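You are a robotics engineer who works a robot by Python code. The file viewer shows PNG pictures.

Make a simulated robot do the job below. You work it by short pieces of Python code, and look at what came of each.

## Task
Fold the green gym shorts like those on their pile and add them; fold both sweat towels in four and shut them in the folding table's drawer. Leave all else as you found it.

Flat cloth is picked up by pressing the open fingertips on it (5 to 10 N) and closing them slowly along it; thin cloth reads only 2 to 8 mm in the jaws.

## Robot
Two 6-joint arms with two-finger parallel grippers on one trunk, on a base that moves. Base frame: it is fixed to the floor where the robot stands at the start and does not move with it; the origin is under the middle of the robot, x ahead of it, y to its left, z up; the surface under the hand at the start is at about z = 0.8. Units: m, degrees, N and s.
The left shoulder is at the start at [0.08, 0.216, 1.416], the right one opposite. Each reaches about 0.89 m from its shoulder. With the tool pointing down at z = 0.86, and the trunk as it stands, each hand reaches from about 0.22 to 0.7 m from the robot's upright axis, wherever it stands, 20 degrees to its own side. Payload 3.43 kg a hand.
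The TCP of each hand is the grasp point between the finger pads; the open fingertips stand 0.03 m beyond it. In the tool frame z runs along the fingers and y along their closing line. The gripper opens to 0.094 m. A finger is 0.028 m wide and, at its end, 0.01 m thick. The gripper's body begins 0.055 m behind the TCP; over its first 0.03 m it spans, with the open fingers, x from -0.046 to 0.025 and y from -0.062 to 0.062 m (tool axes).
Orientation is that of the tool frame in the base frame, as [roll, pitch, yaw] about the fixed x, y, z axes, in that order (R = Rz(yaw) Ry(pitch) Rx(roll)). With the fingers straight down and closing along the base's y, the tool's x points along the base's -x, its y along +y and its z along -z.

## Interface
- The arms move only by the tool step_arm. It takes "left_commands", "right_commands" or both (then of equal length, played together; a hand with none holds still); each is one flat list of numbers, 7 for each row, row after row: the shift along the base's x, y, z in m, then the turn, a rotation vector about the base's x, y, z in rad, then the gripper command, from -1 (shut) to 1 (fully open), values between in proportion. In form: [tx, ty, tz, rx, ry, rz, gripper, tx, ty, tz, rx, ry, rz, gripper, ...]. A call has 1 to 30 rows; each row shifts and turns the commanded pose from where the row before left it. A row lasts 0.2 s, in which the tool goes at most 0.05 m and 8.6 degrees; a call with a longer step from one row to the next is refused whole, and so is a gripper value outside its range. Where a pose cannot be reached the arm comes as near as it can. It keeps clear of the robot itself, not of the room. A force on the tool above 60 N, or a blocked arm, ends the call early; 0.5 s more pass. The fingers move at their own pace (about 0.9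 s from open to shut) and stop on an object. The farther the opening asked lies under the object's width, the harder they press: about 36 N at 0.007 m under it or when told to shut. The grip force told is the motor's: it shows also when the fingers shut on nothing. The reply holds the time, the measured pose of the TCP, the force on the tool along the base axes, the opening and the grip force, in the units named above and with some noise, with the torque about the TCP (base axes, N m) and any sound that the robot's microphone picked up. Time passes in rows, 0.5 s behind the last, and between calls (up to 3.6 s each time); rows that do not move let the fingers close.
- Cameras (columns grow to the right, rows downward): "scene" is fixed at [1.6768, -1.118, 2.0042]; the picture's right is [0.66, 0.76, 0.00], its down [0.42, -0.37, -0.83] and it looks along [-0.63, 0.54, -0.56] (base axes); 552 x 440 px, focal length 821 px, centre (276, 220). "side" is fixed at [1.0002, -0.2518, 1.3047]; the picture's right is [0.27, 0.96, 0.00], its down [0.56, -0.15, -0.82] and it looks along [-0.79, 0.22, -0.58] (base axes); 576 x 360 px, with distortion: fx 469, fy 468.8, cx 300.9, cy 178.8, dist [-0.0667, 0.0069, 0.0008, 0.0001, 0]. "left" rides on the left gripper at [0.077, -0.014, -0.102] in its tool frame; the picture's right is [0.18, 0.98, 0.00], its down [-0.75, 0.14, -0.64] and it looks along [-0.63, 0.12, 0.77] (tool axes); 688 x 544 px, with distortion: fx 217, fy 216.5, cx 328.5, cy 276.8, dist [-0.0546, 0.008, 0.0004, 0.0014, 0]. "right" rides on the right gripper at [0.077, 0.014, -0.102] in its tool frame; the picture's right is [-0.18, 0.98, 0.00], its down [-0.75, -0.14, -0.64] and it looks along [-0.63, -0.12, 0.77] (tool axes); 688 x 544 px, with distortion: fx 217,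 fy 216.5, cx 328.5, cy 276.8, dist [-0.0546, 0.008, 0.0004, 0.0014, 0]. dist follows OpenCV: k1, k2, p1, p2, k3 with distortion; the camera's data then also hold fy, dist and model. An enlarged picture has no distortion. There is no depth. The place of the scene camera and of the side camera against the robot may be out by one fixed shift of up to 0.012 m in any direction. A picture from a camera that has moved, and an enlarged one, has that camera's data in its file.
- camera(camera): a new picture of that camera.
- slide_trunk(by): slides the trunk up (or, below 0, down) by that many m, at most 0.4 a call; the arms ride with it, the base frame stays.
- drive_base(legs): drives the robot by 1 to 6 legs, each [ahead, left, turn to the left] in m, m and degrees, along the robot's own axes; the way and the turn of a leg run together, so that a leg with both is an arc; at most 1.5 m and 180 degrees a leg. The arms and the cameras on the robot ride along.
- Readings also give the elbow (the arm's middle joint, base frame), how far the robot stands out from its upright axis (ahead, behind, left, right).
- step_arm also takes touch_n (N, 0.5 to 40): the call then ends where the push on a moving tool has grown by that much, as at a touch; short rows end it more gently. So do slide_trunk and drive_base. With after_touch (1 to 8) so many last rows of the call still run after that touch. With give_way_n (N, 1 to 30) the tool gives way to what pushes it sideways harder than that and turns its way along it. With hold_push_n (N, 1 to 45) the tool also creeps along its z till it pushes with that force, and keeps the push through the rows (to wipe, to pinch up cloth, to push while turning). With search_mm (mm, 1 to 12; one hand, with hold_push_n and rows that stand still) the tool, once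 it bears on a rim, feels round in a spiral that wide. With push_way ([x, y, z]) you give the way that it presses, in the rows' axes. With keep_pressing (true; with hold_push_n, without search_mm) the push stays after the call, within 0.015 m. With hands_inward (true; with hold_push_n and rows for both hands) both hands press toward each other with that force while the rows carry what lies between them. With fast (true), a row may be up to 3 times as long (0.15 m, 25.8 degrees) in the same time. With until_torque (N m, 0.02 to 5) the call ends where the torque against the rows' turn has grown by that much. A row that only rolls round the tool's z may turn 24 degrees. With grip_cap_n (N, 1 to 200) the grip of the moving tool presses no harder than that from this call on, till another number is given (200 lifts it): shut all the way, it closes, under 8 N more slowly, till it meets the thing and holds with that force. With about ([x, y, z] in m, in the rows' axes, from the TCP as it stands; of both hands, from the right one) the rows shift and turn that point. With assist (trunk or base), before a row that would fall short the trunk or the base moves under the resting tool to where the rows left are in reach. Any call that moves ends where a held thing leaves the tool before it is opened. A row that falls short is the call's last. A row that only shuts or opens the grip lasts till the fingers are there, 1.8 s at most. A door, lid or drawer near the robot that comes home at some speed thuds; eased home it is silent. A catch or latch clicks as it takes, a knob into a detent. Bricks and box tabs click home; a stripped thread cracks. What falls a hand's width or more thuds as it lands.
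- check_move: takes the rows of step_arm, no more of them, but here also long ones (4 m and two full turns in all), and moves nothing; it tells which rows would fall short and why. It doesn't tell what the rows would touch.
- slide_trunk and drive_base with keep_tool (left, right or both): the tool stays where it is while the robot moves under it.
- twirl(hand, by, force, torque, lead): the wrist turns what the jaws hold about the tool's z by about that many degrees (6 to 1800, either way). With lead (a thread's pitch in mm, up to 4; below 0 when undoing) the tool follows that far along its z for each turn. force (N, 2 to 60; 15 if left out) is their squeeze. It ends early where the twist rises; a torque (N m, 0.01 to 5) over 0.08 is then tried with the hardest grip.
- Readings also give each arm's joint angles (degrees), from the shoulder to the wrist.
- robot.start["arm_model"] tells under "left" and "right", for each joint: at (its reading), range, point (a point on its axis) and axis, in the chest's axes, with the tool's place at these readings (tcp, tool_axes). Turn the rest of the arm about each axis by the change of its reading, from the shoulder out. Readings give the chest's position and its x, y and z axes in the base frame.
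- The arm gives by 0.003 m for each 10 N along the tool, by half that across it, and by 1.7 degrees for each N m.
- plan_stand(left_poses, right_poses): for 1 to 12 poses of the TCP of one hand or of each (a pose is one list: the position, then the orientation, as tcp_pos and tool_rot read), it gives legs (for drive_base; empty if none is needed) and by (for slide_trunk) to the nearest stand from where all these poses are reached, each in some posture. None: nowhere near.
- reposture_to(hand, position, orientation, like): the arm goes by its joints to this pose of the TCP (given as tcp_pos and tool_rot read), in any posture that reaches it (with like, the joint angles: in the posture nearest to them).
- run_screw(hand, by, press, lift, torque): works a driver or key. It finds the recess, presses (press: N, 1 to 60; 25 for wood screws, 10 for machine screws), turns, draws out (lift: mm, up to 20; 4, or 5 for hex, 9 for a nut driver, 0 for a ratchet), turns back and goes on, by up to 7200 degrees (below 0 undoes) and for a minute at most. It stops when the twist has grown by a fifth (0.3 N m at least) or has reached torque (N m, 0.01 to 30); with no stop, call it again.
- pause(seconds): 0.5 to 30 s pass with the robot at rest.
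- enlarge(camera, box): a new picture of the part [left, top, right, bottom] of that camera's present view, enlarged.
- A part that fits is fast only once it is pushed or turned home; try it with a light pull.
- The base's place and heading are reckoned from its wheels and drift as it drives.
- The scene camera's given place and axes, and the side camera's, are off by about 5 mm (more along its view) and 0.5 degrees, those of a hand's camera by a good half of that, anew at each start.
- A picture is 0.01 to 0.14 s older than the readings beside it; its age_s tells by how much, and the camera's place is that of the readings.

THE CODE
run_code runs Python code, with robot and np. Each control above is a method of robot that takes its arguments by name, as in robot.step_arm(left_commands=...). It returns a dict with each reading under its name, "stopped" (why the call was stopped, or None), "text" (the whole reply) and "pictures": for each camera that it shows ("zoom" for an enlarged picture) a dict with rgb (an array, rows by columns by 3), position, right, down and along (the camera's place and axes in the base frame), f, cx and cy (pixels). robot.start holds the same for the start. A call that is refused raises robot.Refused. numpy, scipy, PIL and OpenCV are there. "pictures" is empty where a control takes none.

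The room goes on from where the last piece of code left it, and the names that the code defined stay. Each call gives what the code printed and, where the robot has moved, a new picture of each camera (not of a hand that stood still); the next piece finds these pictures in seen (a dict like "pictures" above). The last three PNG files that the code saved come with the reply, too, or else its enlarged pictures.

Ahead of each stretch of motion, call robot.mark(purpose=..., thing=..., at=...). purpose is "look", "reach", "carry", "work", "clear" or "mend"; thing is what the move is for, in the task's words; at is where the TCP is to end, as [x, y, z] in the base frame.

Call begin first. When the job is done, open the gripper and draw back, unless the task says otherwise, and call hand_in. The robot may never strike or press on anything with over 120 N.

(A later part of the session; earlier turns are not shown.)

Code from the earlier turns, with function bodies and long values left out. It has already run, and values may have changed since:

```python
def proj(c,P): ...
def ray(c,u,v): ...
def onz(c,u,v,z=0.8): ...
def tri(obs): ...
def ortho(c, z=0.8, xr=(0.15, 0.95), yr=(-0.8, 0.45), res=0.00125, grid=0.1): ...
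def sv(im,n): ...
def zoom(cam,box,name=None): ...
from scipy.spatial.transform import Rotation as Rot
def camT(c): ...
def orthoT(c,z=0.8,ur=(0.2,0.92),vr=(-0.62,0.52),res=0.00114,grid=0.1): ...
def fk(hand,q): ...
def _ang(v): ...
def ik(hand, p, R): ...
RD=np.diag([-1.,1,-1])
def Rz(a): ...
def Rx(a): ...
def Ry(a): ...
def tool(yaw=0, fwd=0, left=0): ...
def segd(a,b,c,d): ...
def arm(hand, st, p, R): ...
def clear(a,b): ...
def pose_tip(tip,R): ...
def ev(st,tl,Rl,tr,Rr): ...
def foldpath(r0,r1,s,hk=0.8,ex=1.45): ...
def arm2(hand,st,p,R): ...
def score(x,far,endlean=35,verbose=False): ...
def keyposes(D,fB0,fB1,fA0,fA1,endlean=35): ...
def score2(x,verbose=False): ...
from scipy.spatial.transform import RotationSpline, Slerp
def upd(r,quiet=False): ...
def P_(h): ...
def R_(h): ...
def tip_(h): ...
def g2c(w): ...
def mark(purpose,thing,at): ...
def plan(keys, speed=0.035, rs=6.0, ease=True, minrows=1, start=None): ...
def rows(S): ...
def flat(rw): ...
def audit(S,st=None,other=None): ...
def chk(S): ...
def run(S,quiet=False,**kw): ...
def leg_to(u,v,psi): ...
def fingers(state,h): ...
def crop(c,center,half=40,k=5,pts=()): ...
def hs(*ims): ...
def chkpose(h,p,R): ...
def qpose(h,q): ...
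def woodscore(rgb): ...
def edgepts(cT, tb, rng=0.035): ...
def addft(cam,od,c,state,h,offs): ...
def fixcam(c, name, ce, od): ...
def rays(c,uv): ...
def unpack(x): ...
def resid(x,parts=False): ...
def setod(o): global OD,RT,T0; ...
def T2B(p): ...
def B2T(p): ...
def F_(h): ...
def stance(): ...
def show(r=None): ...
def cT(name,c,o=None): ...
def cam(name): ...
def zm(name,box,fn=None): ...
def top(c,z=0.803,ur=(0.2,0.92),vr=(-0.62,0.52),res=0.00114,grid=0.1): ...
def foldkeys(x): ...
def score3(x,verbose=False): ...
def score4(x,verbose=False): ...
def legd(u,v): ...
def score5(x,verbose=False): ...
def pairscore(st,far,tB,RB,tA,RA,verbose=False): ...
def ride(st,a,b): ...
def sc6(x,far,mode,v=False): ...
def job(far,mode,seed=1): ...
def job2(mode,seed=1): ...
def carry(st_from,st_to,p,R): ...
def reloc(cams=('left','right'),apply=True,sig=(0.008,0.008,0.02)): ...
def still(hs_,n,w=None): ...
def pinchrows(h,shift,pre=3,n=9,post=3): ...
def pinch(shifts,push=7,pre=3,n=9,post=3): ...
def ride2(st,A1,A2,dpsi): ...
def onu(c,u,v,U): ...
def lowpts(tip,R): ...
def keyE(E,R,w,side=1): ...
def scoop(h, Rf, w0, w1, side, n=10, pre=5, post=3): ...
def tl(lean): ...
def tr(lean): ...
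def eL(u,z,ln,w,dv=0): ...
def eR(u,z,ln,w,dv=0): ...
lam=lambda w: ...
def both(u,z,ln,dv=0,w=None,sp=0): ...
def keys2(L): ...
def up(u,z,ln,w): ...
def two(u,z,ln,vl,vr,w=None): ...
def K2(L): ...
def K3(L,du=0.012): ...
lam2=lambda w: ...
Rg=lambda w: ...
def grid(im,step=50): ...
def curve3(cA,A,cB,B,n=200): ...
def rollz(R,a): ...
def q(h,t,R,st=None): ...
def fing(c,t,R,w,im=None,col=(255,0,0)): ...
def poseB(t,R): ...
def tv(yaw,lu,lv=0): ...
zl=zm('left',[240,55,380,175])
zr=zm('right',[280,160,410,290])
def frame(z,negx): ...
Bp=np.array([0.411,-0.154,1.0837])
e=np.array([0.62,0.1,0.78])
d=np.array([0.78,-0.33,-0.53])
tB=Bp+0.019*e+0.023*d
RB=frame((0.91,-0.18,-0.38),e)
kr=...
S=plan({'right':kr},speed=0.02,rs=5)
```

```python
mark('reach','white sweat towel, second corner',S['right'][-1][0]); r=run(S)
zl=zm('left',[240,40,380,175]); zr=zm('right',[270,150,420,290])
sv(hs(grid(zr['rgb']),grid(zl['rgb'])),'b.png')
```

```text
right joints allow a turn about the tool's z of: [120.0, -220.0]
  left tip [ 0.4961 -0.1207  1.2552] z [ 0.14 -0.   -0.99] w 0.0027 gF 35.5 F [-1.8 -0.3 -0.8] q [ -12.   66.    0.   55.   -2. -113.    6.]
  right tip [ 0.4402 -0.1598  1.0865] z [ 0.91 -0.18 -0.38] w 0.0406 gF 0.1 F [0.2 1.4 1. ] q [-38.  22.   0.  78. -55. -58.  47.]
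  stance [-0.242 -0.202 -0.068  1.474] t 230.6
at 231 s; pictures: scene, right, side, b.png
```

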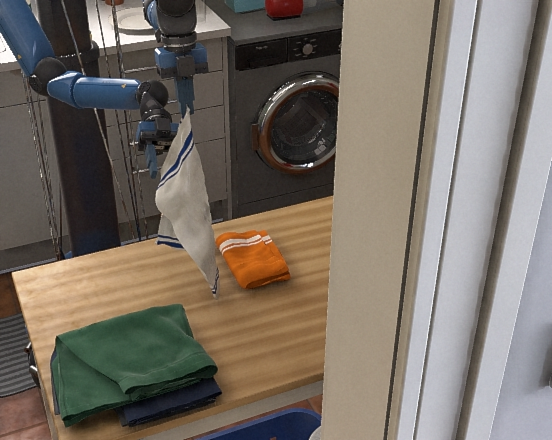

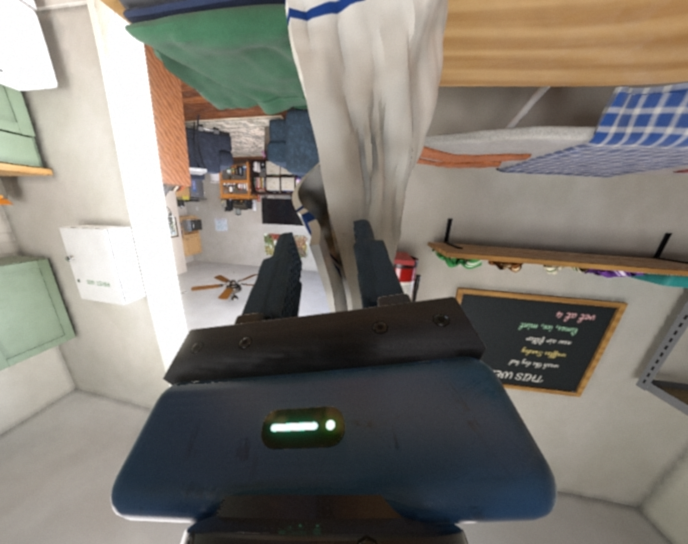

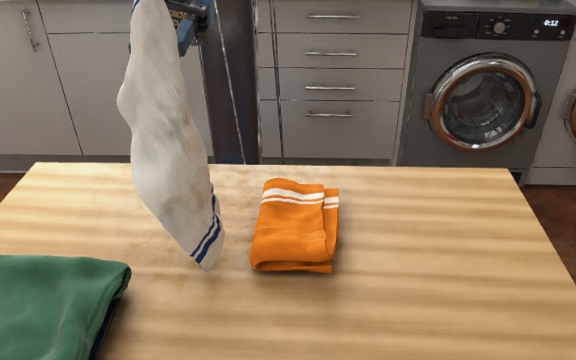

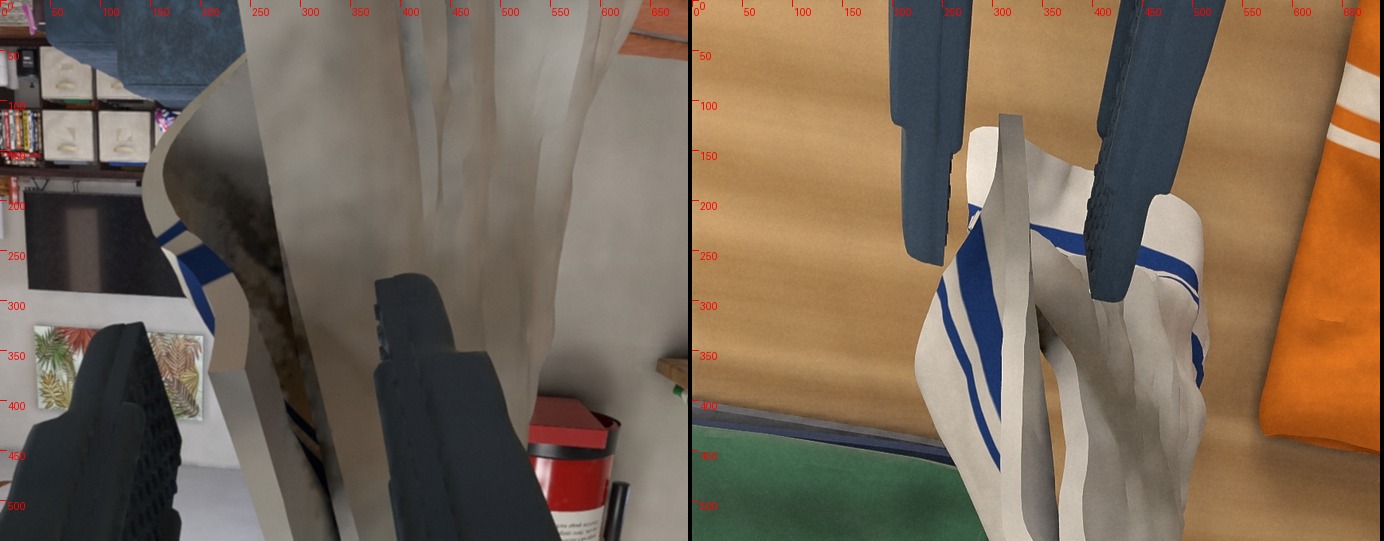

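```python
R=R_('right'); t=tip_('right')
for a,b in [((209,371),(307,114)),((245,370),(331,116)),((203,285),(285,225))]:
    p,er=tri([(zr,*a),(zl,*b)]); print(p.round(4),np.round(er,4),(R.T@(p-t)).round(4))
pp=curve3(zl,[(338,295),(355,345),(375,400)],zr,[(245,50),(275,220),(310,400),(340,520)])
print([(R.T@(p-t)).round(3) for p in pp])
```

```text
[ 0.4118 -0.1622  1.0828] [0.0009 0.0009] [ 0.0152 -0.0045 -0.024 ]
[ 0.4115 -0.1562  1.0822] [0.0012 0.0012] [ 0.0149  0.0014 -0.0251]
[ 0.4362 -0.17    1.0715] [0.0008 0.0008] [ 0.0167 -0.0072  0.0039]
(338, 295) [ 0.4473 -0.1512  1.0944] 0.0 [311. 405.]
(355, 345) [ 0.4532 -0.1444  1.12  ] 0.0002 [340. 520.]
(375, 400) [ 0.4643 -0.1416  1.1237] 0.0038 [340. 520.]
[array([-0.011,  0.007,  0.002]), array([-0.038,  0.009, -0.004]), array([-0.046,  0.012,  0.005])]
at 231 s; pictures: none, as the robot has not moved
```

```python
for P in [(0.4648,-0.150,1.055),(0.465,-0.146,1.08),(0.466,-0.141,1.109),(0.4643,-0.138,1.16)]: print(proj(zl,P).round(),proj(zr,P).round(),(R.T@(np.array(P)-t)).round(3))
zl2=zm('left',[285,90,335,150]); sv(grid(zl2['rgb']),'a.png')
```

```text
[350. 336.] [339. 199.] [0.017 0.019 0.032]
[357. 357.] [350. 324.] [-0.006  0.017  0.022]
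[367. 389.] [365. 457.] [-0.034  0.016  0.012]
[367. 442.] [361. 665.] [-0.079  0.008 -0.01 ]
at 231 s; pictures: a.png
```

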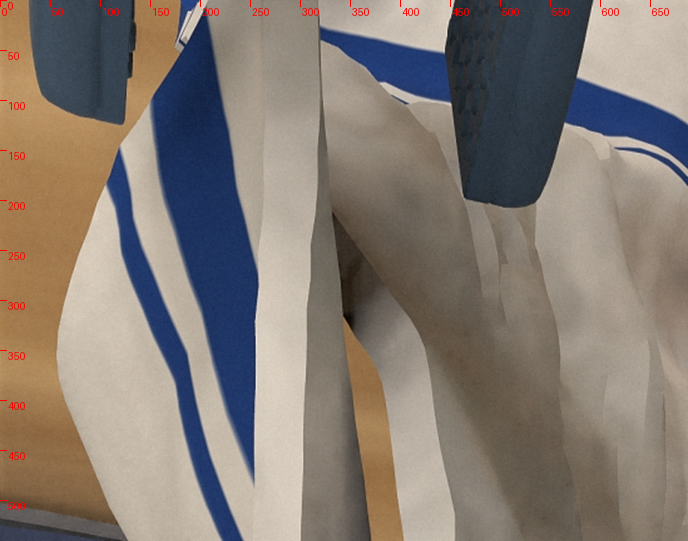

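```python
R=R_('right'); p=P_('right'); L=[(p,R,0.04)]
for i,w in enumerate((0.032,0.024,0.016,0.009,0.003,0,0,0)):
    f=min(1,(i+1)/3); L.append((p+f*(-0.002*R[:,2]-0.002*R[:,1]),R,w))
r=run({'right':L})
zl=zm('left',[240,40,380,175]); zr=zm('right',[270,150,420,290])
sv(hs(zr['rgb'],zl['rgb']),'b.png')
```

```text
right joints allow a turn about the tool's z of: [120.0, -220.0]
  left tip [ 0.4962 -0.1205  1.2551] z [ 0.14 -0.   -0.99] w 0.0027 gF 35.8 F [-1.7 -0.3 -1. ] q [ -12.   66.    0.   55.   -2. -113.    6.]
  right tip [ 0.4384 -0.1606  1.0873] z [ 0.91 -0.18 -0.38] w 0.0036 gF 11.6 F [-0.5  1.2  1.8] q [-38.  22.   0.  79. -55. -58.  47.]
  stance [-0.242 -0.202 -0.068  1.474] t 237.8
at 238 s; pictures: scene, right, side, b.png
```

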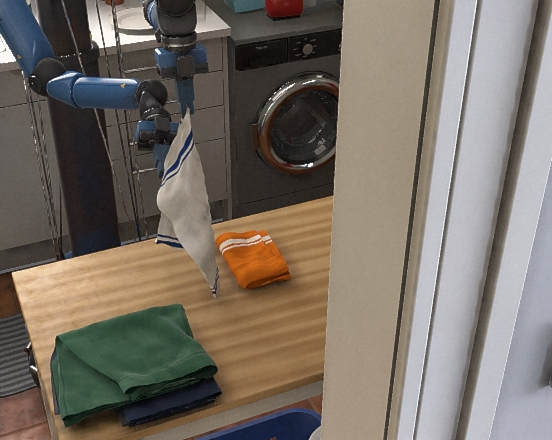

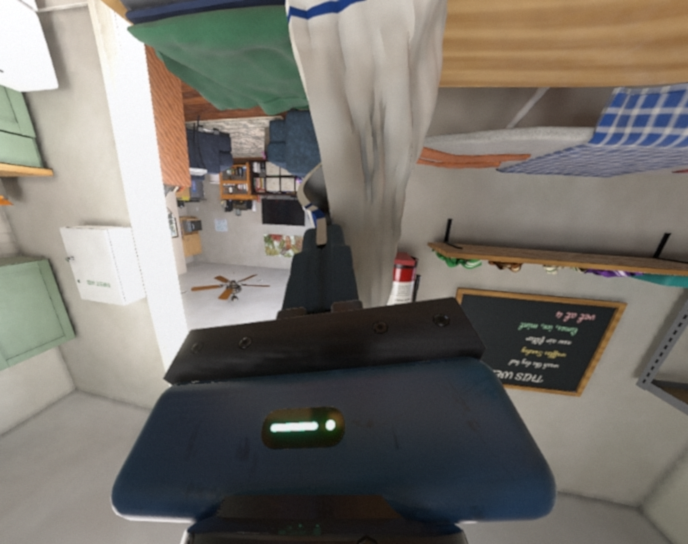

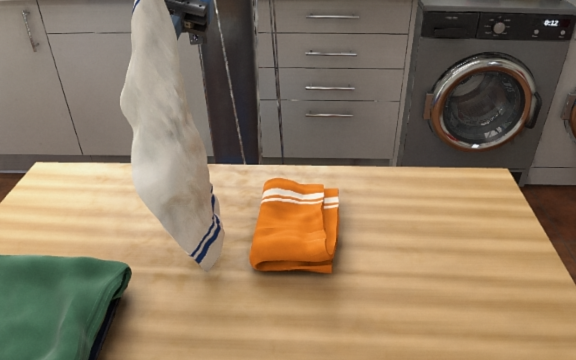

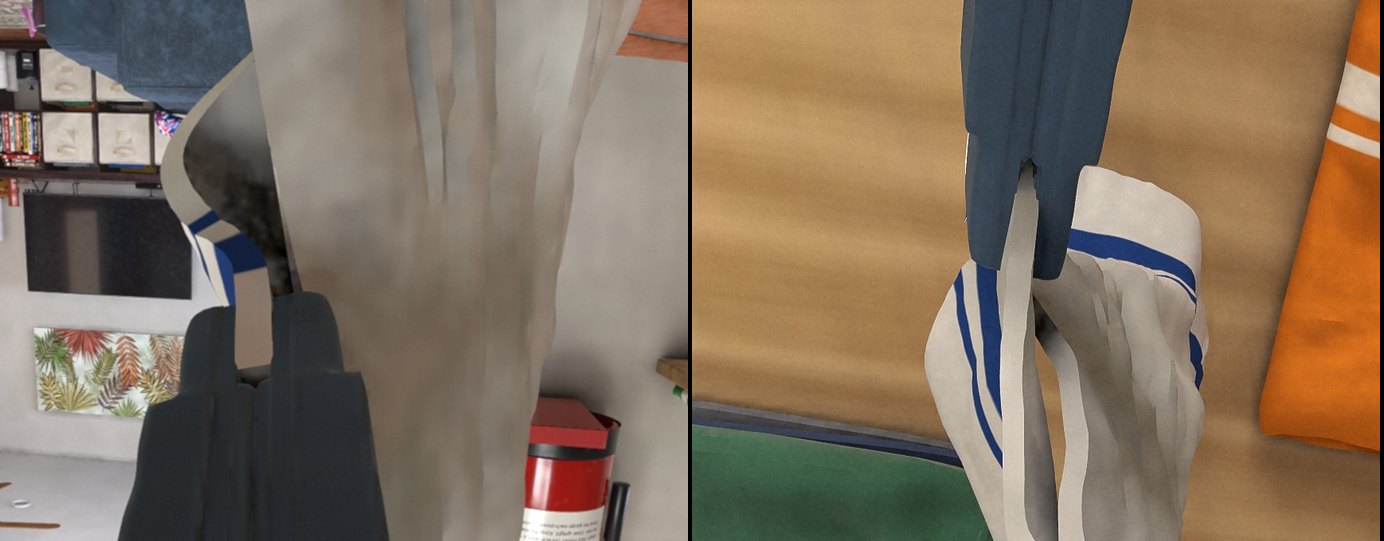

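```python
VC=-0.205
def wl(lean): return Rz(-90)@Rx(lean)@Ry(-5)@RD
def wr(lean): return Rz(90)@Rx(-lean)@Ry(-5)@RD
def sl(Ra,Rb,f): return Slerp([0,1],Rot.from_matrix([Ra,Rb]))(f).as_matrix()
m0=(tip_('left')+tip_('right'))/2; d0=tip_('left')-tip_('right'); m1=np.array([0.315,VC,1.225]); d1=np.array([0,0.19,0])
kl=[];kr=[]
for f,g in ((0.25,0.08),(0.5,0.3),(0.75,0.65),(1,1)):
    m=m0+(m1-m0)*np.array([g,f,min(1,f*1.1)]); a=np.arccos(d0@d1/np.linalg.norm(d0)/0.19)
    dd=(np.sin((1-f)*a)*d0/np.linalg.norm(d0)+np.sin(f*a)*d1/0.19)/np.sin(a)*(0.182+0.008*f*f)
    kl.append((m+dd/2,sl(R_('left'),wl(50),f),0)); kr.append((m-dd/2,sl(R_('right'),wr(50),f),0))
    print((m+dd/2).round(3),(m-dd/2).round(3),q('left',*kl[-1][:2]),q('right',*kr[-1][:2]))
S=plan({'left':kl,'right':kr},speed=0.018,rs=4.5); audit(S)
```

```text
[ 0.48  -0.108  1.259] [ 0.43  -0.205  1.113] ([-14.0, 56.0, 0.0, 75.0, -10.0, -114.0, -17.0], 1.3, [0.15, -0.06, 1.3]) ([-31.0, 16.0, 0.0, 95.0, -40.0, -57.0, 10.0], 23.6, [-0.05, -0.35, 1.14])
[ 0.44  -0.101  1.255] [ 0.403 -0.245  1.146] ([-16.0, 43.0, 0.0, 98.0, -14.0, -112.0, -40.0], 2.6, [0.1, -0.06, 1.24]) ([-26.0, 11.0, 0.0, 110.0, -24.0, -64.0, -25.0], 29.4, [-0.07, -0.37, 1.13])
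[ 0.378 -0.101  1.245] [ 0.358 -0.277  1.186] ([-18.0, 28.0, 0.0, 119.0, -14.0, -108.0, -60.0], 6.8, [0.03, -0.05, 1.17]) ([-21.0, 9.0, 0.0, 125.0, -14.0, -79.0, -55.0], 22.3, [-0.07, -0.38, 1.12])
[ 0.315 -0.11   1.225] [ 0.315 -0.3    1.225] ([-19.0, 12.0, 0.0, 135.0, -10.0, -98.0, -79.0], 11.8, [-0.06, -0.02, 1.13]) ([-18.0, 12.0, 0.0, 135.0, -9.0, -98.0, -80.0], 11.6, [-0.06, -0.38, 1.13])
rows 23 unreach [] margin (1.3, 'left', 5, 'joint', 4) clear (0.055, 6) elbow z 1.12 max dq 7
at 238 s; pictures: none, as the robot has not moved
```

```python
mark('work','white sweat towel, spread to hang flat',S['left'][-1][0]); r=run(S)
```

```text
left joints allow a turn about the tool's z of: [90.0, -250.0] | right joints allow a turn about the tool's z of: [250.0, -90.0]
  left tip [ 0.3145 -0.1098  1.2248] z [ 0.77 -0.09 -0.64] w 0.0027 gF 35.5 F [ 2.2  0.3 -0.9] q [-19.  12.   0. 136. -10. -98. -79.]
  right tip [ 0.3151 -0.3005  1.2252] z [ 0.76  0.09 -0.64] w 0.0036 gF 11.1 F [2.3 0.3 0.9] q [-18.  12.   0. 136.  -8. -98. -80.]
  stance [-0.242 -0.202 -0.068  1.474] t 242.8
at 243 s; pictures: scene, right, left, side
```

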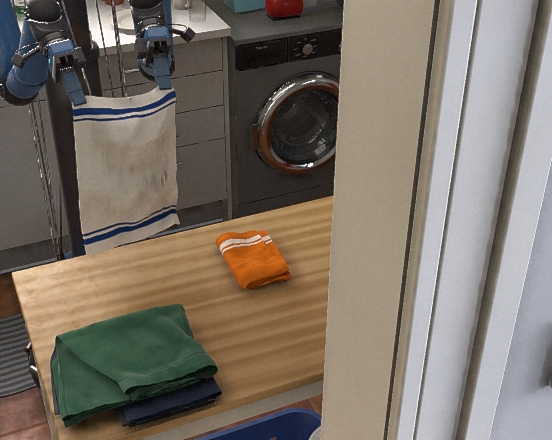

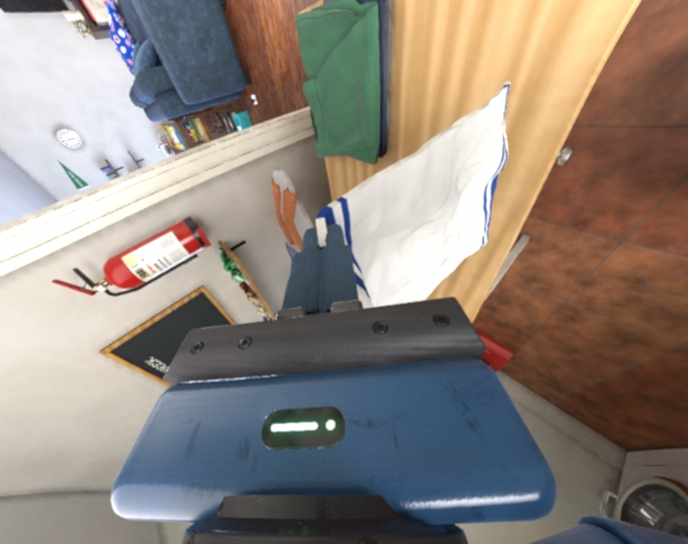

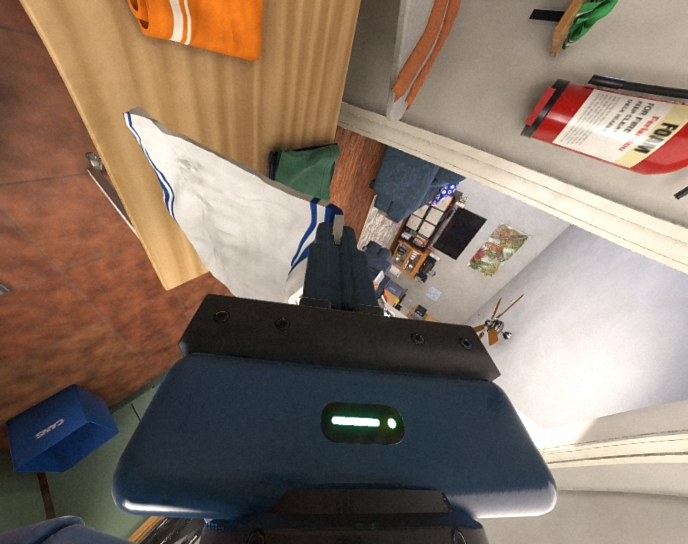

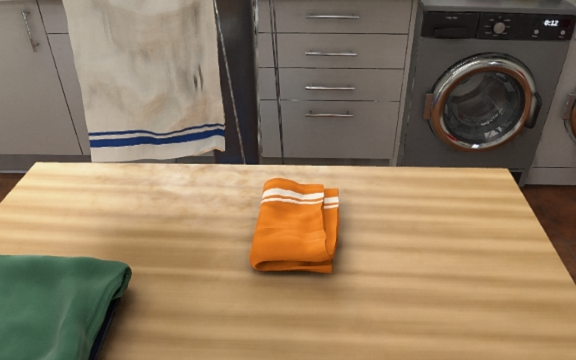

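```python
zs=zm('scene',[40,70,220,270]); zd=zm('side',[60,60,260,185]); zl=zm('left',[100,90,260,240]); zr=zm('right',[420,60,560,260])
sv(hs(grid(zs['rgb']),grid(zd['rgb'])),'a.png'); sv(hs(grid(zr['rgb']),grid(zl['rgb'])),'b.png')
```

```text
at 244 s; pictures: a.png, b.png
```

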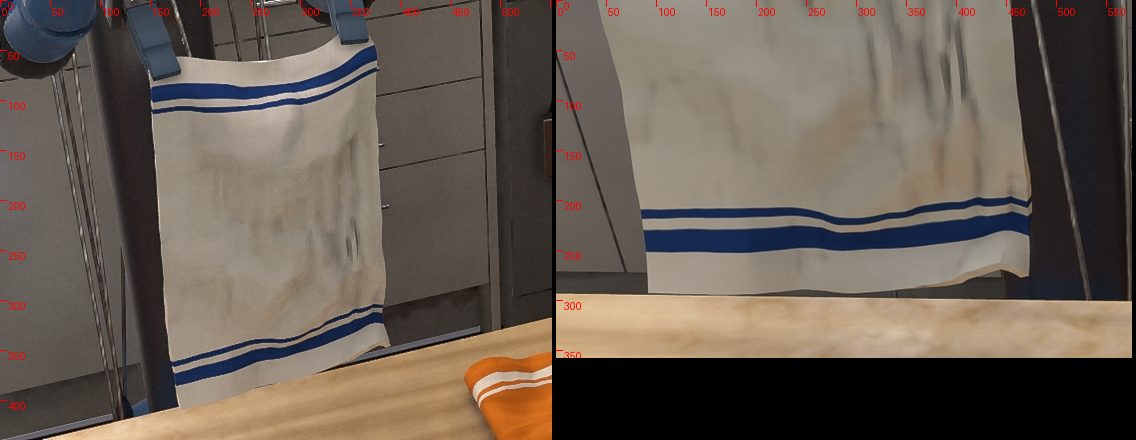

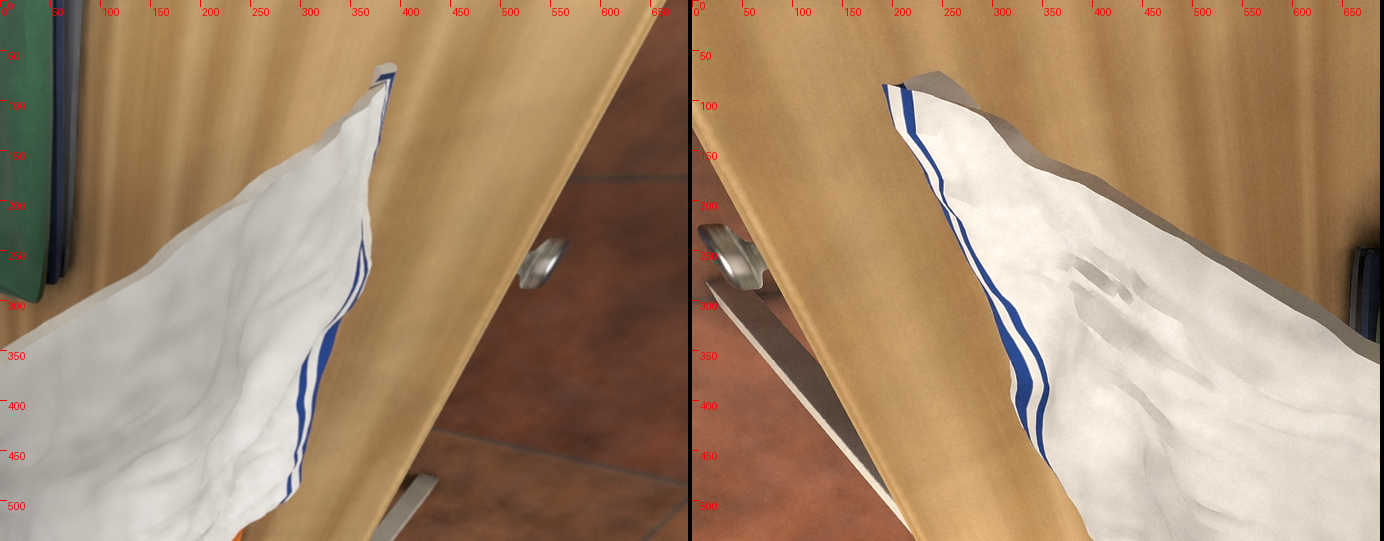

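```python
print(tri([(zs,178,407),(zd,92,293),(zr,382,63)]),tri([(zs,389,346),(zd,473,277),(zl,194,85)]))
kr_=zm('right',[545,135,585,177]); kl_=zm('left',[75,140,120,182])
sv(hs(grid(kr_['rgb']),grid(kl_['rgb'])),'a.png')
```

```text
(array([ 0.34429918, -0.34194117,  0.85710144]), [0.0011433756391023276, 0.0009484617293398729, 0.0004708524831837633]) (array([ 0.31862843, -0.10207268,  0.85509957]), [0.004137055132362996, 0.0014868317387172032, 0.002872469715115549])
at 244 s; pictures: a.png
```

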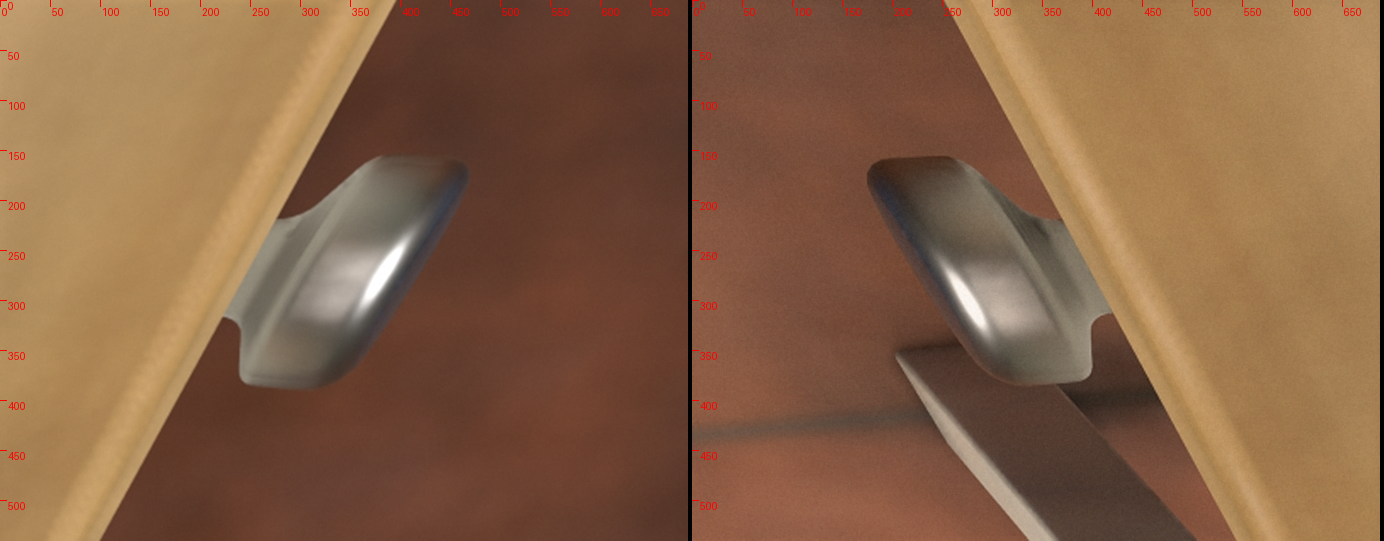

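```python
KN,er=tri([(kr_,352,272),(kl_,288,270)]); print(KN,er)
print(tri([(kr_,255,267),(kl_,392,265)]))
for c,a,b in((kr_,(425,155),(285,389)),(kl_,(215,156),(357,384))): print(onz(c,*a,KN[2]),onz(c,*b,KN[2]))
print(onz(kr_,468,175,KN[2]),onz(kr_,380,156,KN[2]),onz(kr_,405,285,KN[2]))
def W(u,z,ln,half=0.1,vc=None,du=0):
    vc=VC if vc is None else vc
    return ((u+du,vc+half,z),wl(ln),0),((u-du,vc-half,z),wr(ln),0)
def KW(L): K=[W(*l) for l in L]; return {'left':[k[0] for k in K],'right':[k[1] for k in K]}
S=plan(KW([(0.330,1.178,50,0.101),(0.383,1.124,49,0.102),(0.463,1.044,47,0.102),(0.548,0.957,44,0.102)]),speed=0.02,rs=5); audit(S)
for l in [(0.548,0.957,44),(0.34,0.828,47)]: print(q('left',*W(*l)[0][:2]))
```

```text
[ 0.25391396 -0.20933878  0.71375891] [0.0019797523411799137, 0.0019797523411799038]
(array([ 0.26518457, -0.20939216,  0.71430259]), [0.002451253773965552, 0.0024512537739655683])
[ 0.25128871 -0.22486859  0.71375891] [ 0.25194959 -0.19303218  0.71375891]
[ 0.25508949 -0.19375894  0.71375891] [ 0.25631668 -0.22593255  0.71375891]
[ 0.2456915  -0.22256718  0.71375891] [ 0.25591829 -0.22453908  0.71375891] [ 0.24553615 -0.20811853  0.71375891]
rows 20 unreach [] margin (11.5, 'right', 0, 'joint', 2) clear (0.119, 0) elbow z 1.12 max dq 8
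([-10.0, 37.0, 0.0, 45.0, -3.0, -38.0, -80.0], 43.2, [0.08, -0.03, 1.21])
([-16.0, 2.0, 0.0, 71.0, -15.0, -28.0, -65.0], 38.6, [-0.11, -0.0, 1.11])
at 244 s; pictures: none, as the robot has not moved
```

```python
S=plan(KW([(0.330,1.178,50,0.100,-0.198,0.008),(0.383,1.124,49,0.101,-0.202,0.005),(0.463,1.047,47,0.102,-0.207,0.0),(0.540,0.972,44,0.102,-0.208,0.0)]),speed=0.018,rs=5)
if audit(S):
    mark('work','white sweat towel, lay lower half',S['left'][-1][0]); r=run(S)
```

```text
rows 21 unreach [] margin (11.5, 'right', 0, 'joint', 2) clear (0.119, 0) elbow z 1.12 max dq 7
left joints allow a turn about the tool's z of: [90.0, -250.0] | right joints allow a turn about the tool's z of: [250.0, -90.0]
  left tip [ 0.5406 -0.1055  0.9719] z [ 0.69 -0.08 -0.72] w 0.0027 gF 36.0 F [ 2.2 -0.7  0. ] q [-10.  34.   0.  54.  -4. -43. -80.]
  right tip [ 0.54   -0.3099  0.9722] z [ 0.69  0.09 -0.72] w 0.0036 gF 10.7 F [-1.2  1.   0.8] q [ -9.  33.   0.  54.  -2. -43. -82.]
  stance [-0.242 -0.202 -0.068  1.474] t 249.0
at 249 s; pictures: scene, right, left, side
```

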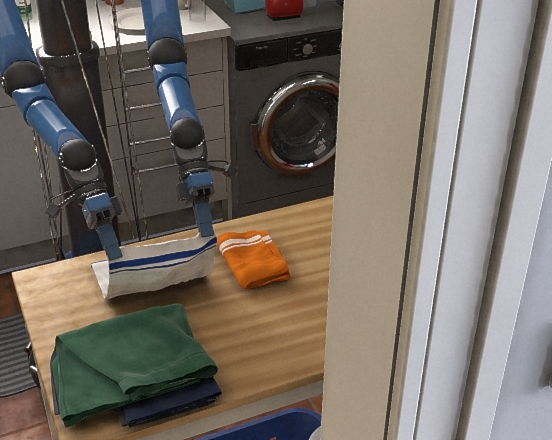

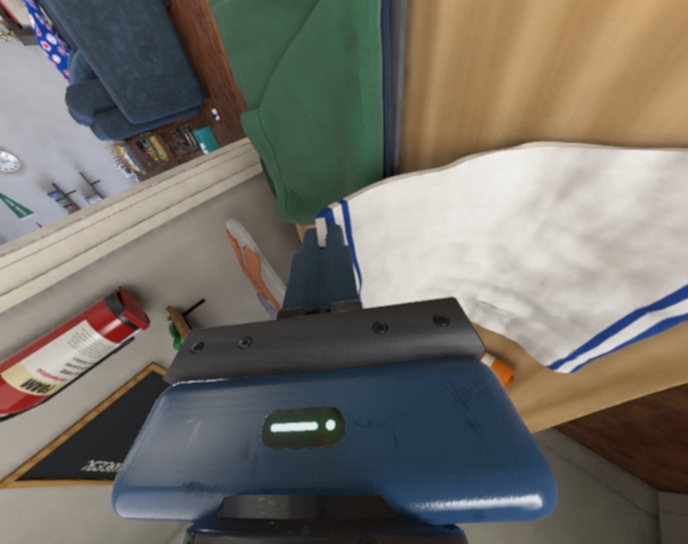

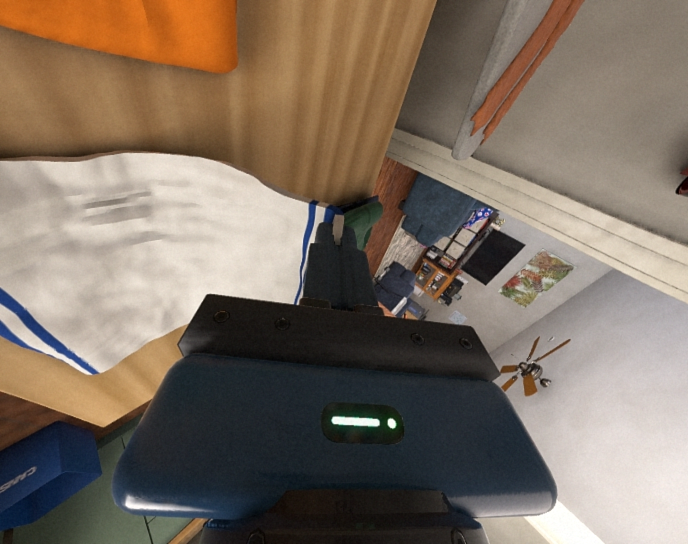

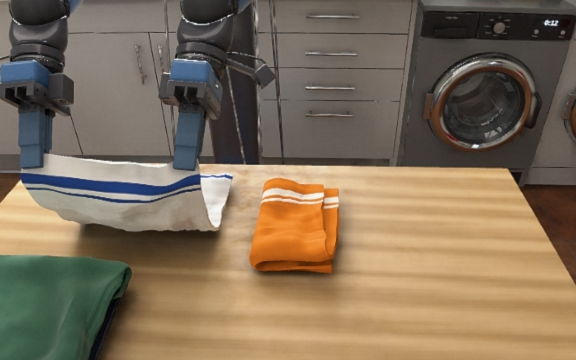

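```python
cl=cam('left'); cr=cam('right')
zs=zm('scene',[80,215,230,315]); zd=zm('side',[150,150,260,240])
sv(hs(top(cl,0.805,(0.24,0.62),(-0.42,0.0),0.0008,0.05),top(cr,0.805,(0.24,0.62),(-0.42,0.0),0.0008,0.05)),'a.png')
sv(hs(grid(zs['rgb']),grid(zd['rgb'])),'b.png')
```

```text
at 250 s; pictures: a.png, b.png
```

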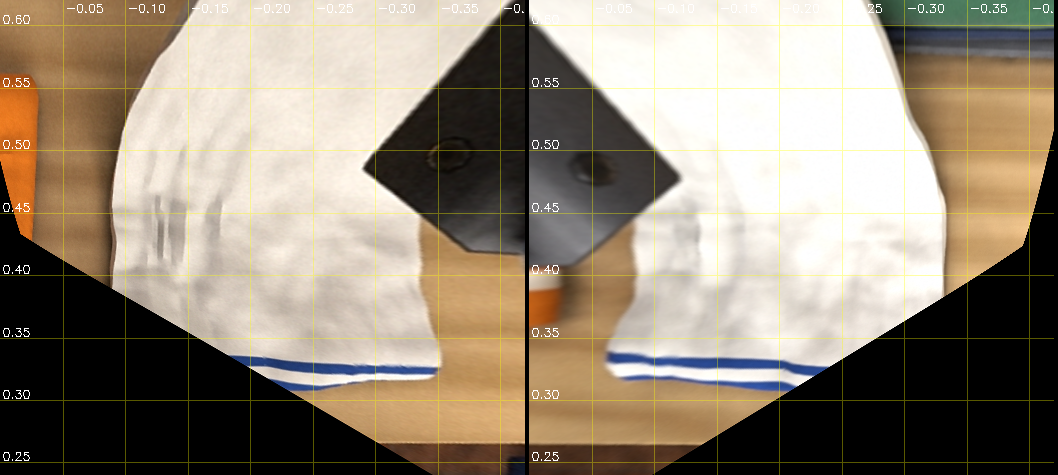

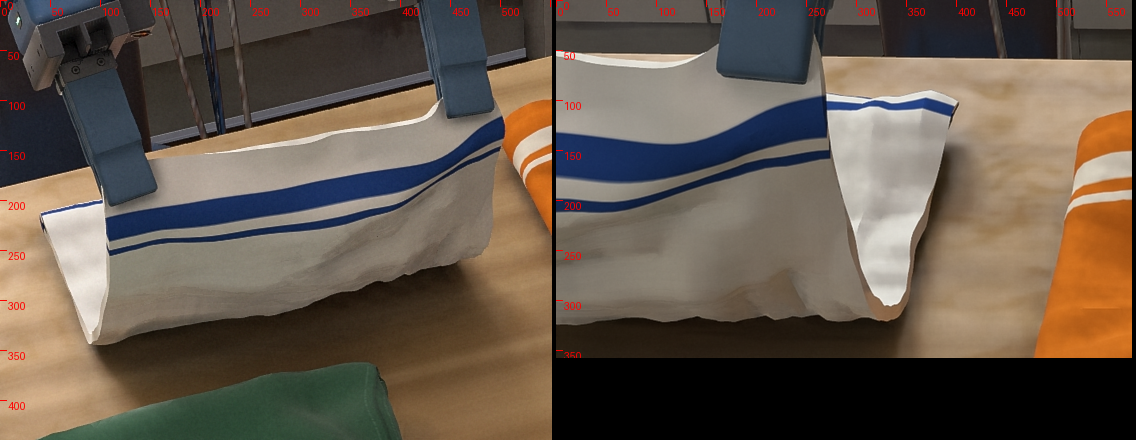

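```python
zs=zm('scene',[82,250,122,285]); zd=zm('side',[195,163,245,205]); zl=zm('left',[20,300,200,410]); zr=zm('right',[470,290,640,410])
sv(hs(grid(zs['rgb']),grid(zd['rgb'])),'a.png'); sv(hs(grid(zr['rgb']),grid(zl['rgb'])),'b.png')
```

```text
at 250 s; pictures: a.png, b.png
```

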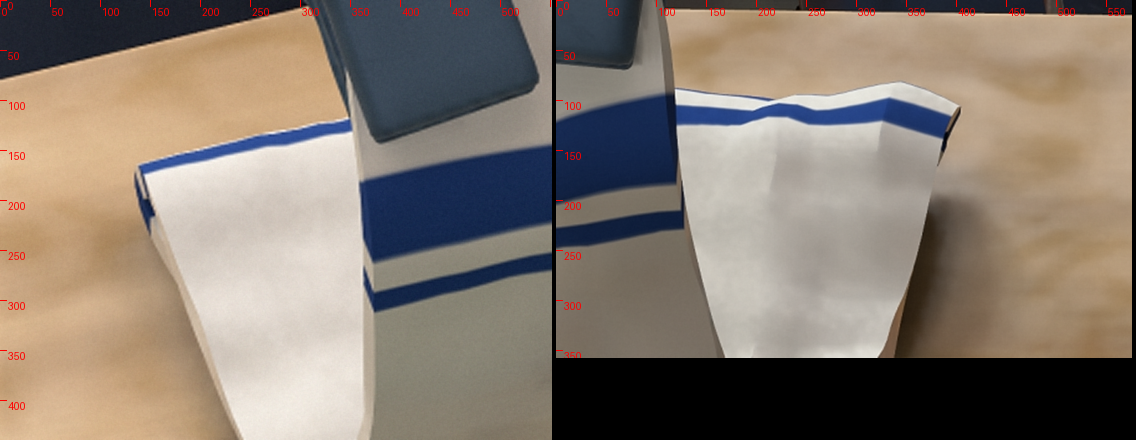

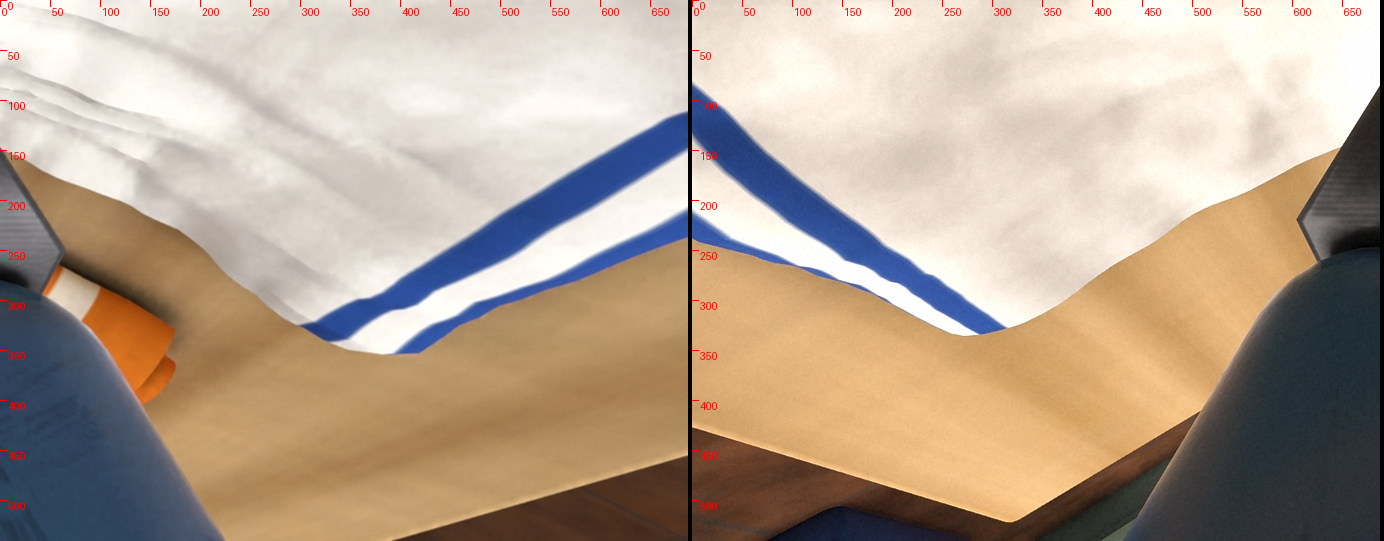

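```python
print(tri([(zd,390,130),(zr,320,332)]),tri([(zs,143,170),(zl,303,330)]))
S=plan(KW([(0.46,1.06,46,0.102,-0.207,0.0),(0.36,1.152,47,0.102,-0.204,0.003),(0.295,1.19,45,0.102,-0.202,0.005),(0.265,1.195,44,0.102,-0.202,0.005)]),speed=0.022,rs=5)
if audit(S):
    mark('mend','white sweat towel, free the tucked hem',S['left'][-1][0]); r=run(S)
```

```text
(array([ 0.34163157, -0.08765032,  0.82209724]), [0.00018761879146523644, 0.00018761879146513265]) (array([ 0.33152498, -0.32866043,  0.8205547 ]), [5.1409183706339564e-05, 5.140918370640684e-05])
rows 18 unreach [] margin (5.6, 'right', 18, 'joint', 2) clear (0.132, 13) elbow z 1.12 max dq 8
left joints allow a turn about the tool's z of: [90.0, -250.0] | right joints allow a turn about the tool's z of: [250.0, -90.0]
  left tip [ 0.2694 -0.1006  1.1951] z [ 0.69 -0.08 -0.72] w 0.0027 gF 35.9 F [ 3.   0.1 -0.2] q [ -19.    7.    0.  140.   -9. -103.  -78.]
  right tip [ 0.2593 -0.3037  1.1947] z [ 0.69  0.08 -0.71] w 0.0036 gF 11.1 F [ 1.6  0.1 -0.4] q [ -20.    5.    0.  142.   -9. -103.  -78.]
  stance [-0.242 -0.202 -0.068  1.474] t 253.6
at 254 s; pictures: scene, right, left, side
```

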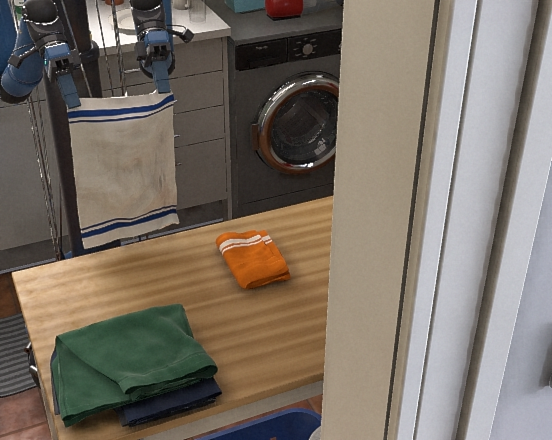

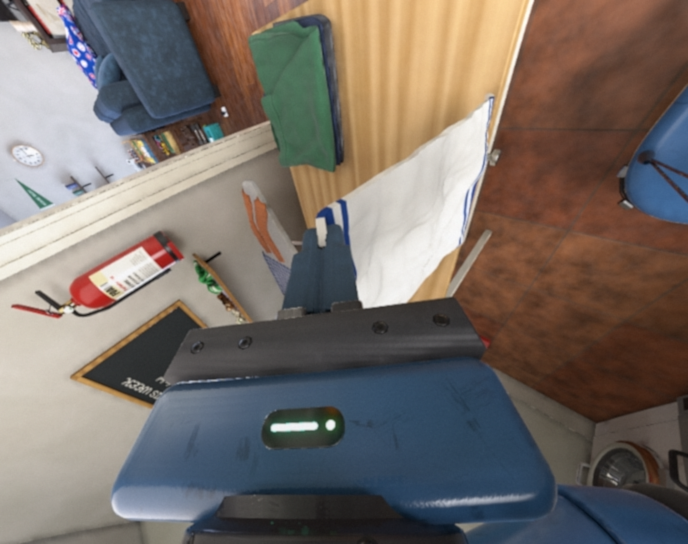

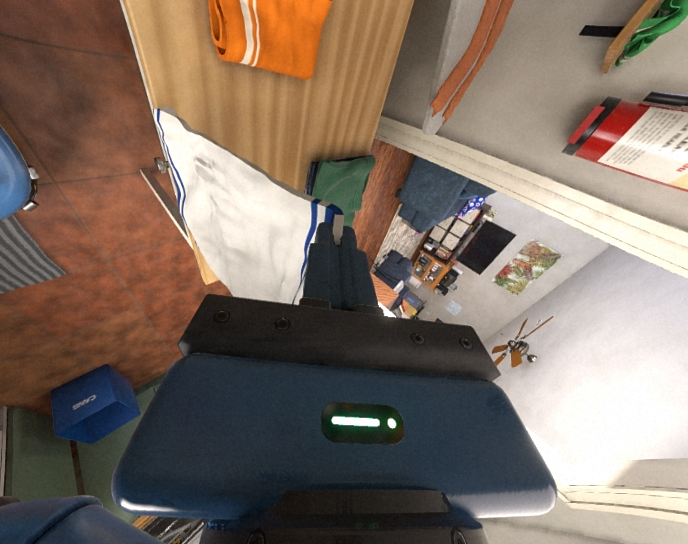

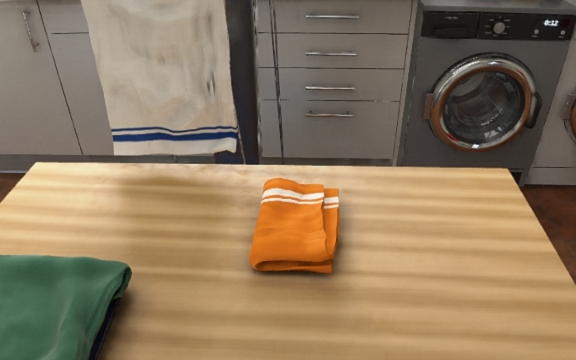

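```python
S=plan(KW([(0.232,1.183,40,0.102,-0.205,0.002),(0.224,1.150,38,0.102,-0.207,0.0),(0.30,1.141,43,0.102,-0.207,0.0),(0.41,1.12,47,0.102,-0.207,0.0),(0.495,1.05,46,0.102,-0.207,0.0),(0.572,0.974,44,0.102,-0.207,0.0)]),speed=0.018,rs=5)
if audit(S):
    mark('work','white sweat towel, lay lower half',S['left'][-1][0]); r=run(S)
    cl=cam('left'); cr=cam('right')
    sv(hs(top(cl,0.805,(0.24,0.62),(-0.42,0.0),0.0008,0.05),top(cr,0.805,(0.24,0.62),(-0.42,0.0),0.0008,0.05)),'a.png')
```

```text
rows 28 unreach [] margin (2.8, 'right', 3, 'joint', 2) clear (0.13, 0) elbow z 1.11 max dq 8
left joints allow a turn about the tool's z of: [90.0, -250.0] | right joints allow a turn about the tool's z of: [250.0, -90.0]
  left tip [ 0.572  -0.1047  0.9742] z [ 0.69 -0.09 -0.72] w 0.0027 gF 36.1 F [ 2.2  0.3 -1.9] q [-10.  42.   0.  38.  -3. -37. -80.]
  right tip [ 0.5726 -0.3093  0.974 ] z [ 0.69  0.09 -0.72] w 0.0036 gF 11.2 F [0.7 0.1 1.9] q [ -9.  43.   0.  38.  -2. -36. -82.]
  stance [-0.242 -0.202 -0.068  1.474] t 259.8
at 260 s; pictures: scene, right, left, side, a.png
```

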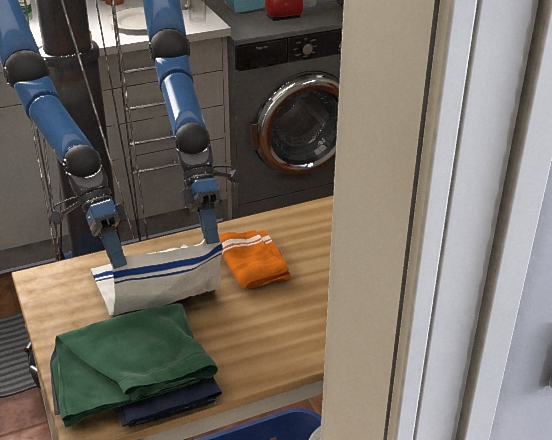

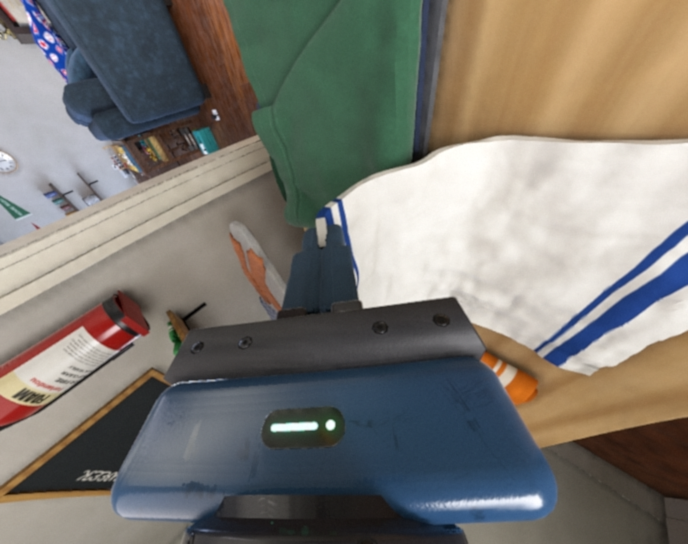

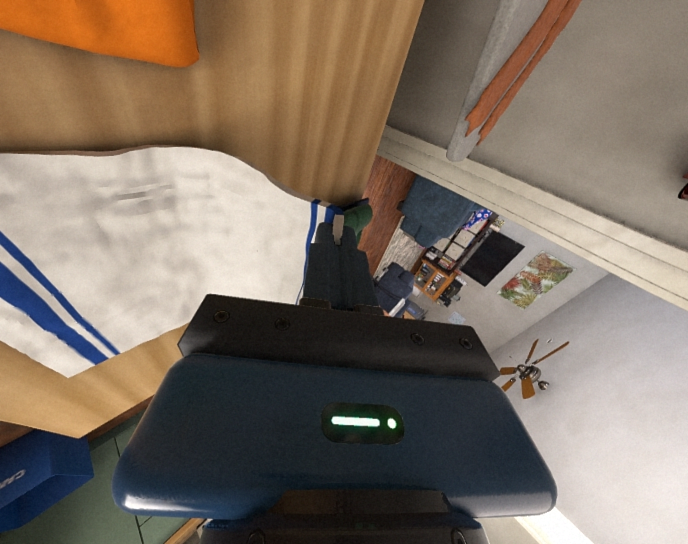

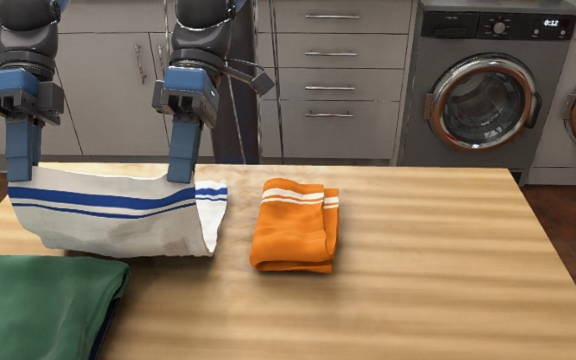

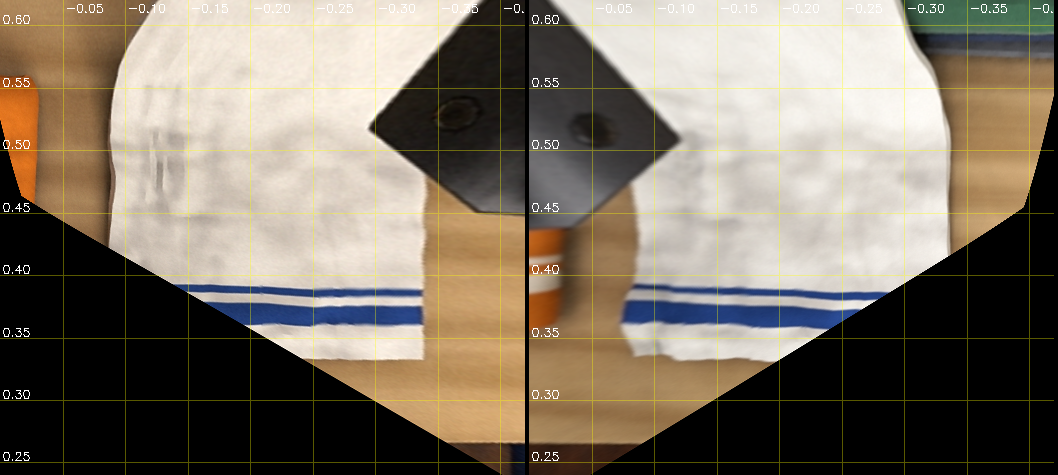

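```python
S=plan(KW([(0.515,0.972,44,0.103,-0.209,0.0),(0.44,0.93,45,0.104,-0.211,0.0),(0.378,0.866,46,0.105,-0.212,0.001),(0.346,0.826,47,0.105,-0.212,0.001)]),speed=0.018,rs=5)
if audit(S):
    mark('work','white sweat towel, first fold',S['left'][-1][0]); r=run(S)
    zs=zm('scene',[70,215,230,325]); zd=zm('side',[40,140,260,260]); sv(hs(zs['rgb'],zd['rgb']),'a.png')
```

```text
rows 17 unreach [] margin (35.3, 'left', 0, 'joint', 2) clear (0.132, 0) elbow z 1.11 max dq 8
left joints allow a turn about the tool's z of: [100.0, -230.0] | right joints allow a turn about the tool's z of: [240.0, -100.0]
  left tip [ 0.347  -0.1072  0.826 ] z [ 0.73 -0.09 -0.68] w 0.0027 gF 36.2 F [2.5 0.4 0.6] q [-16.   3.   0.  70. -15. -27. -66.]
  right tip [ 0.3449 -0.3169  0.8261] z [ 0.72  0.09 -0.68] w 0.0036 gF 11.4 F [0.7 1.2 0.9] q [-14.   2.   0.  71. -10. -27. -72.]
  stance [-0.242 -0.202 -0.068  1.474] t 263.8
at 264 s; pictures: scene, right, left, side, a.png
```

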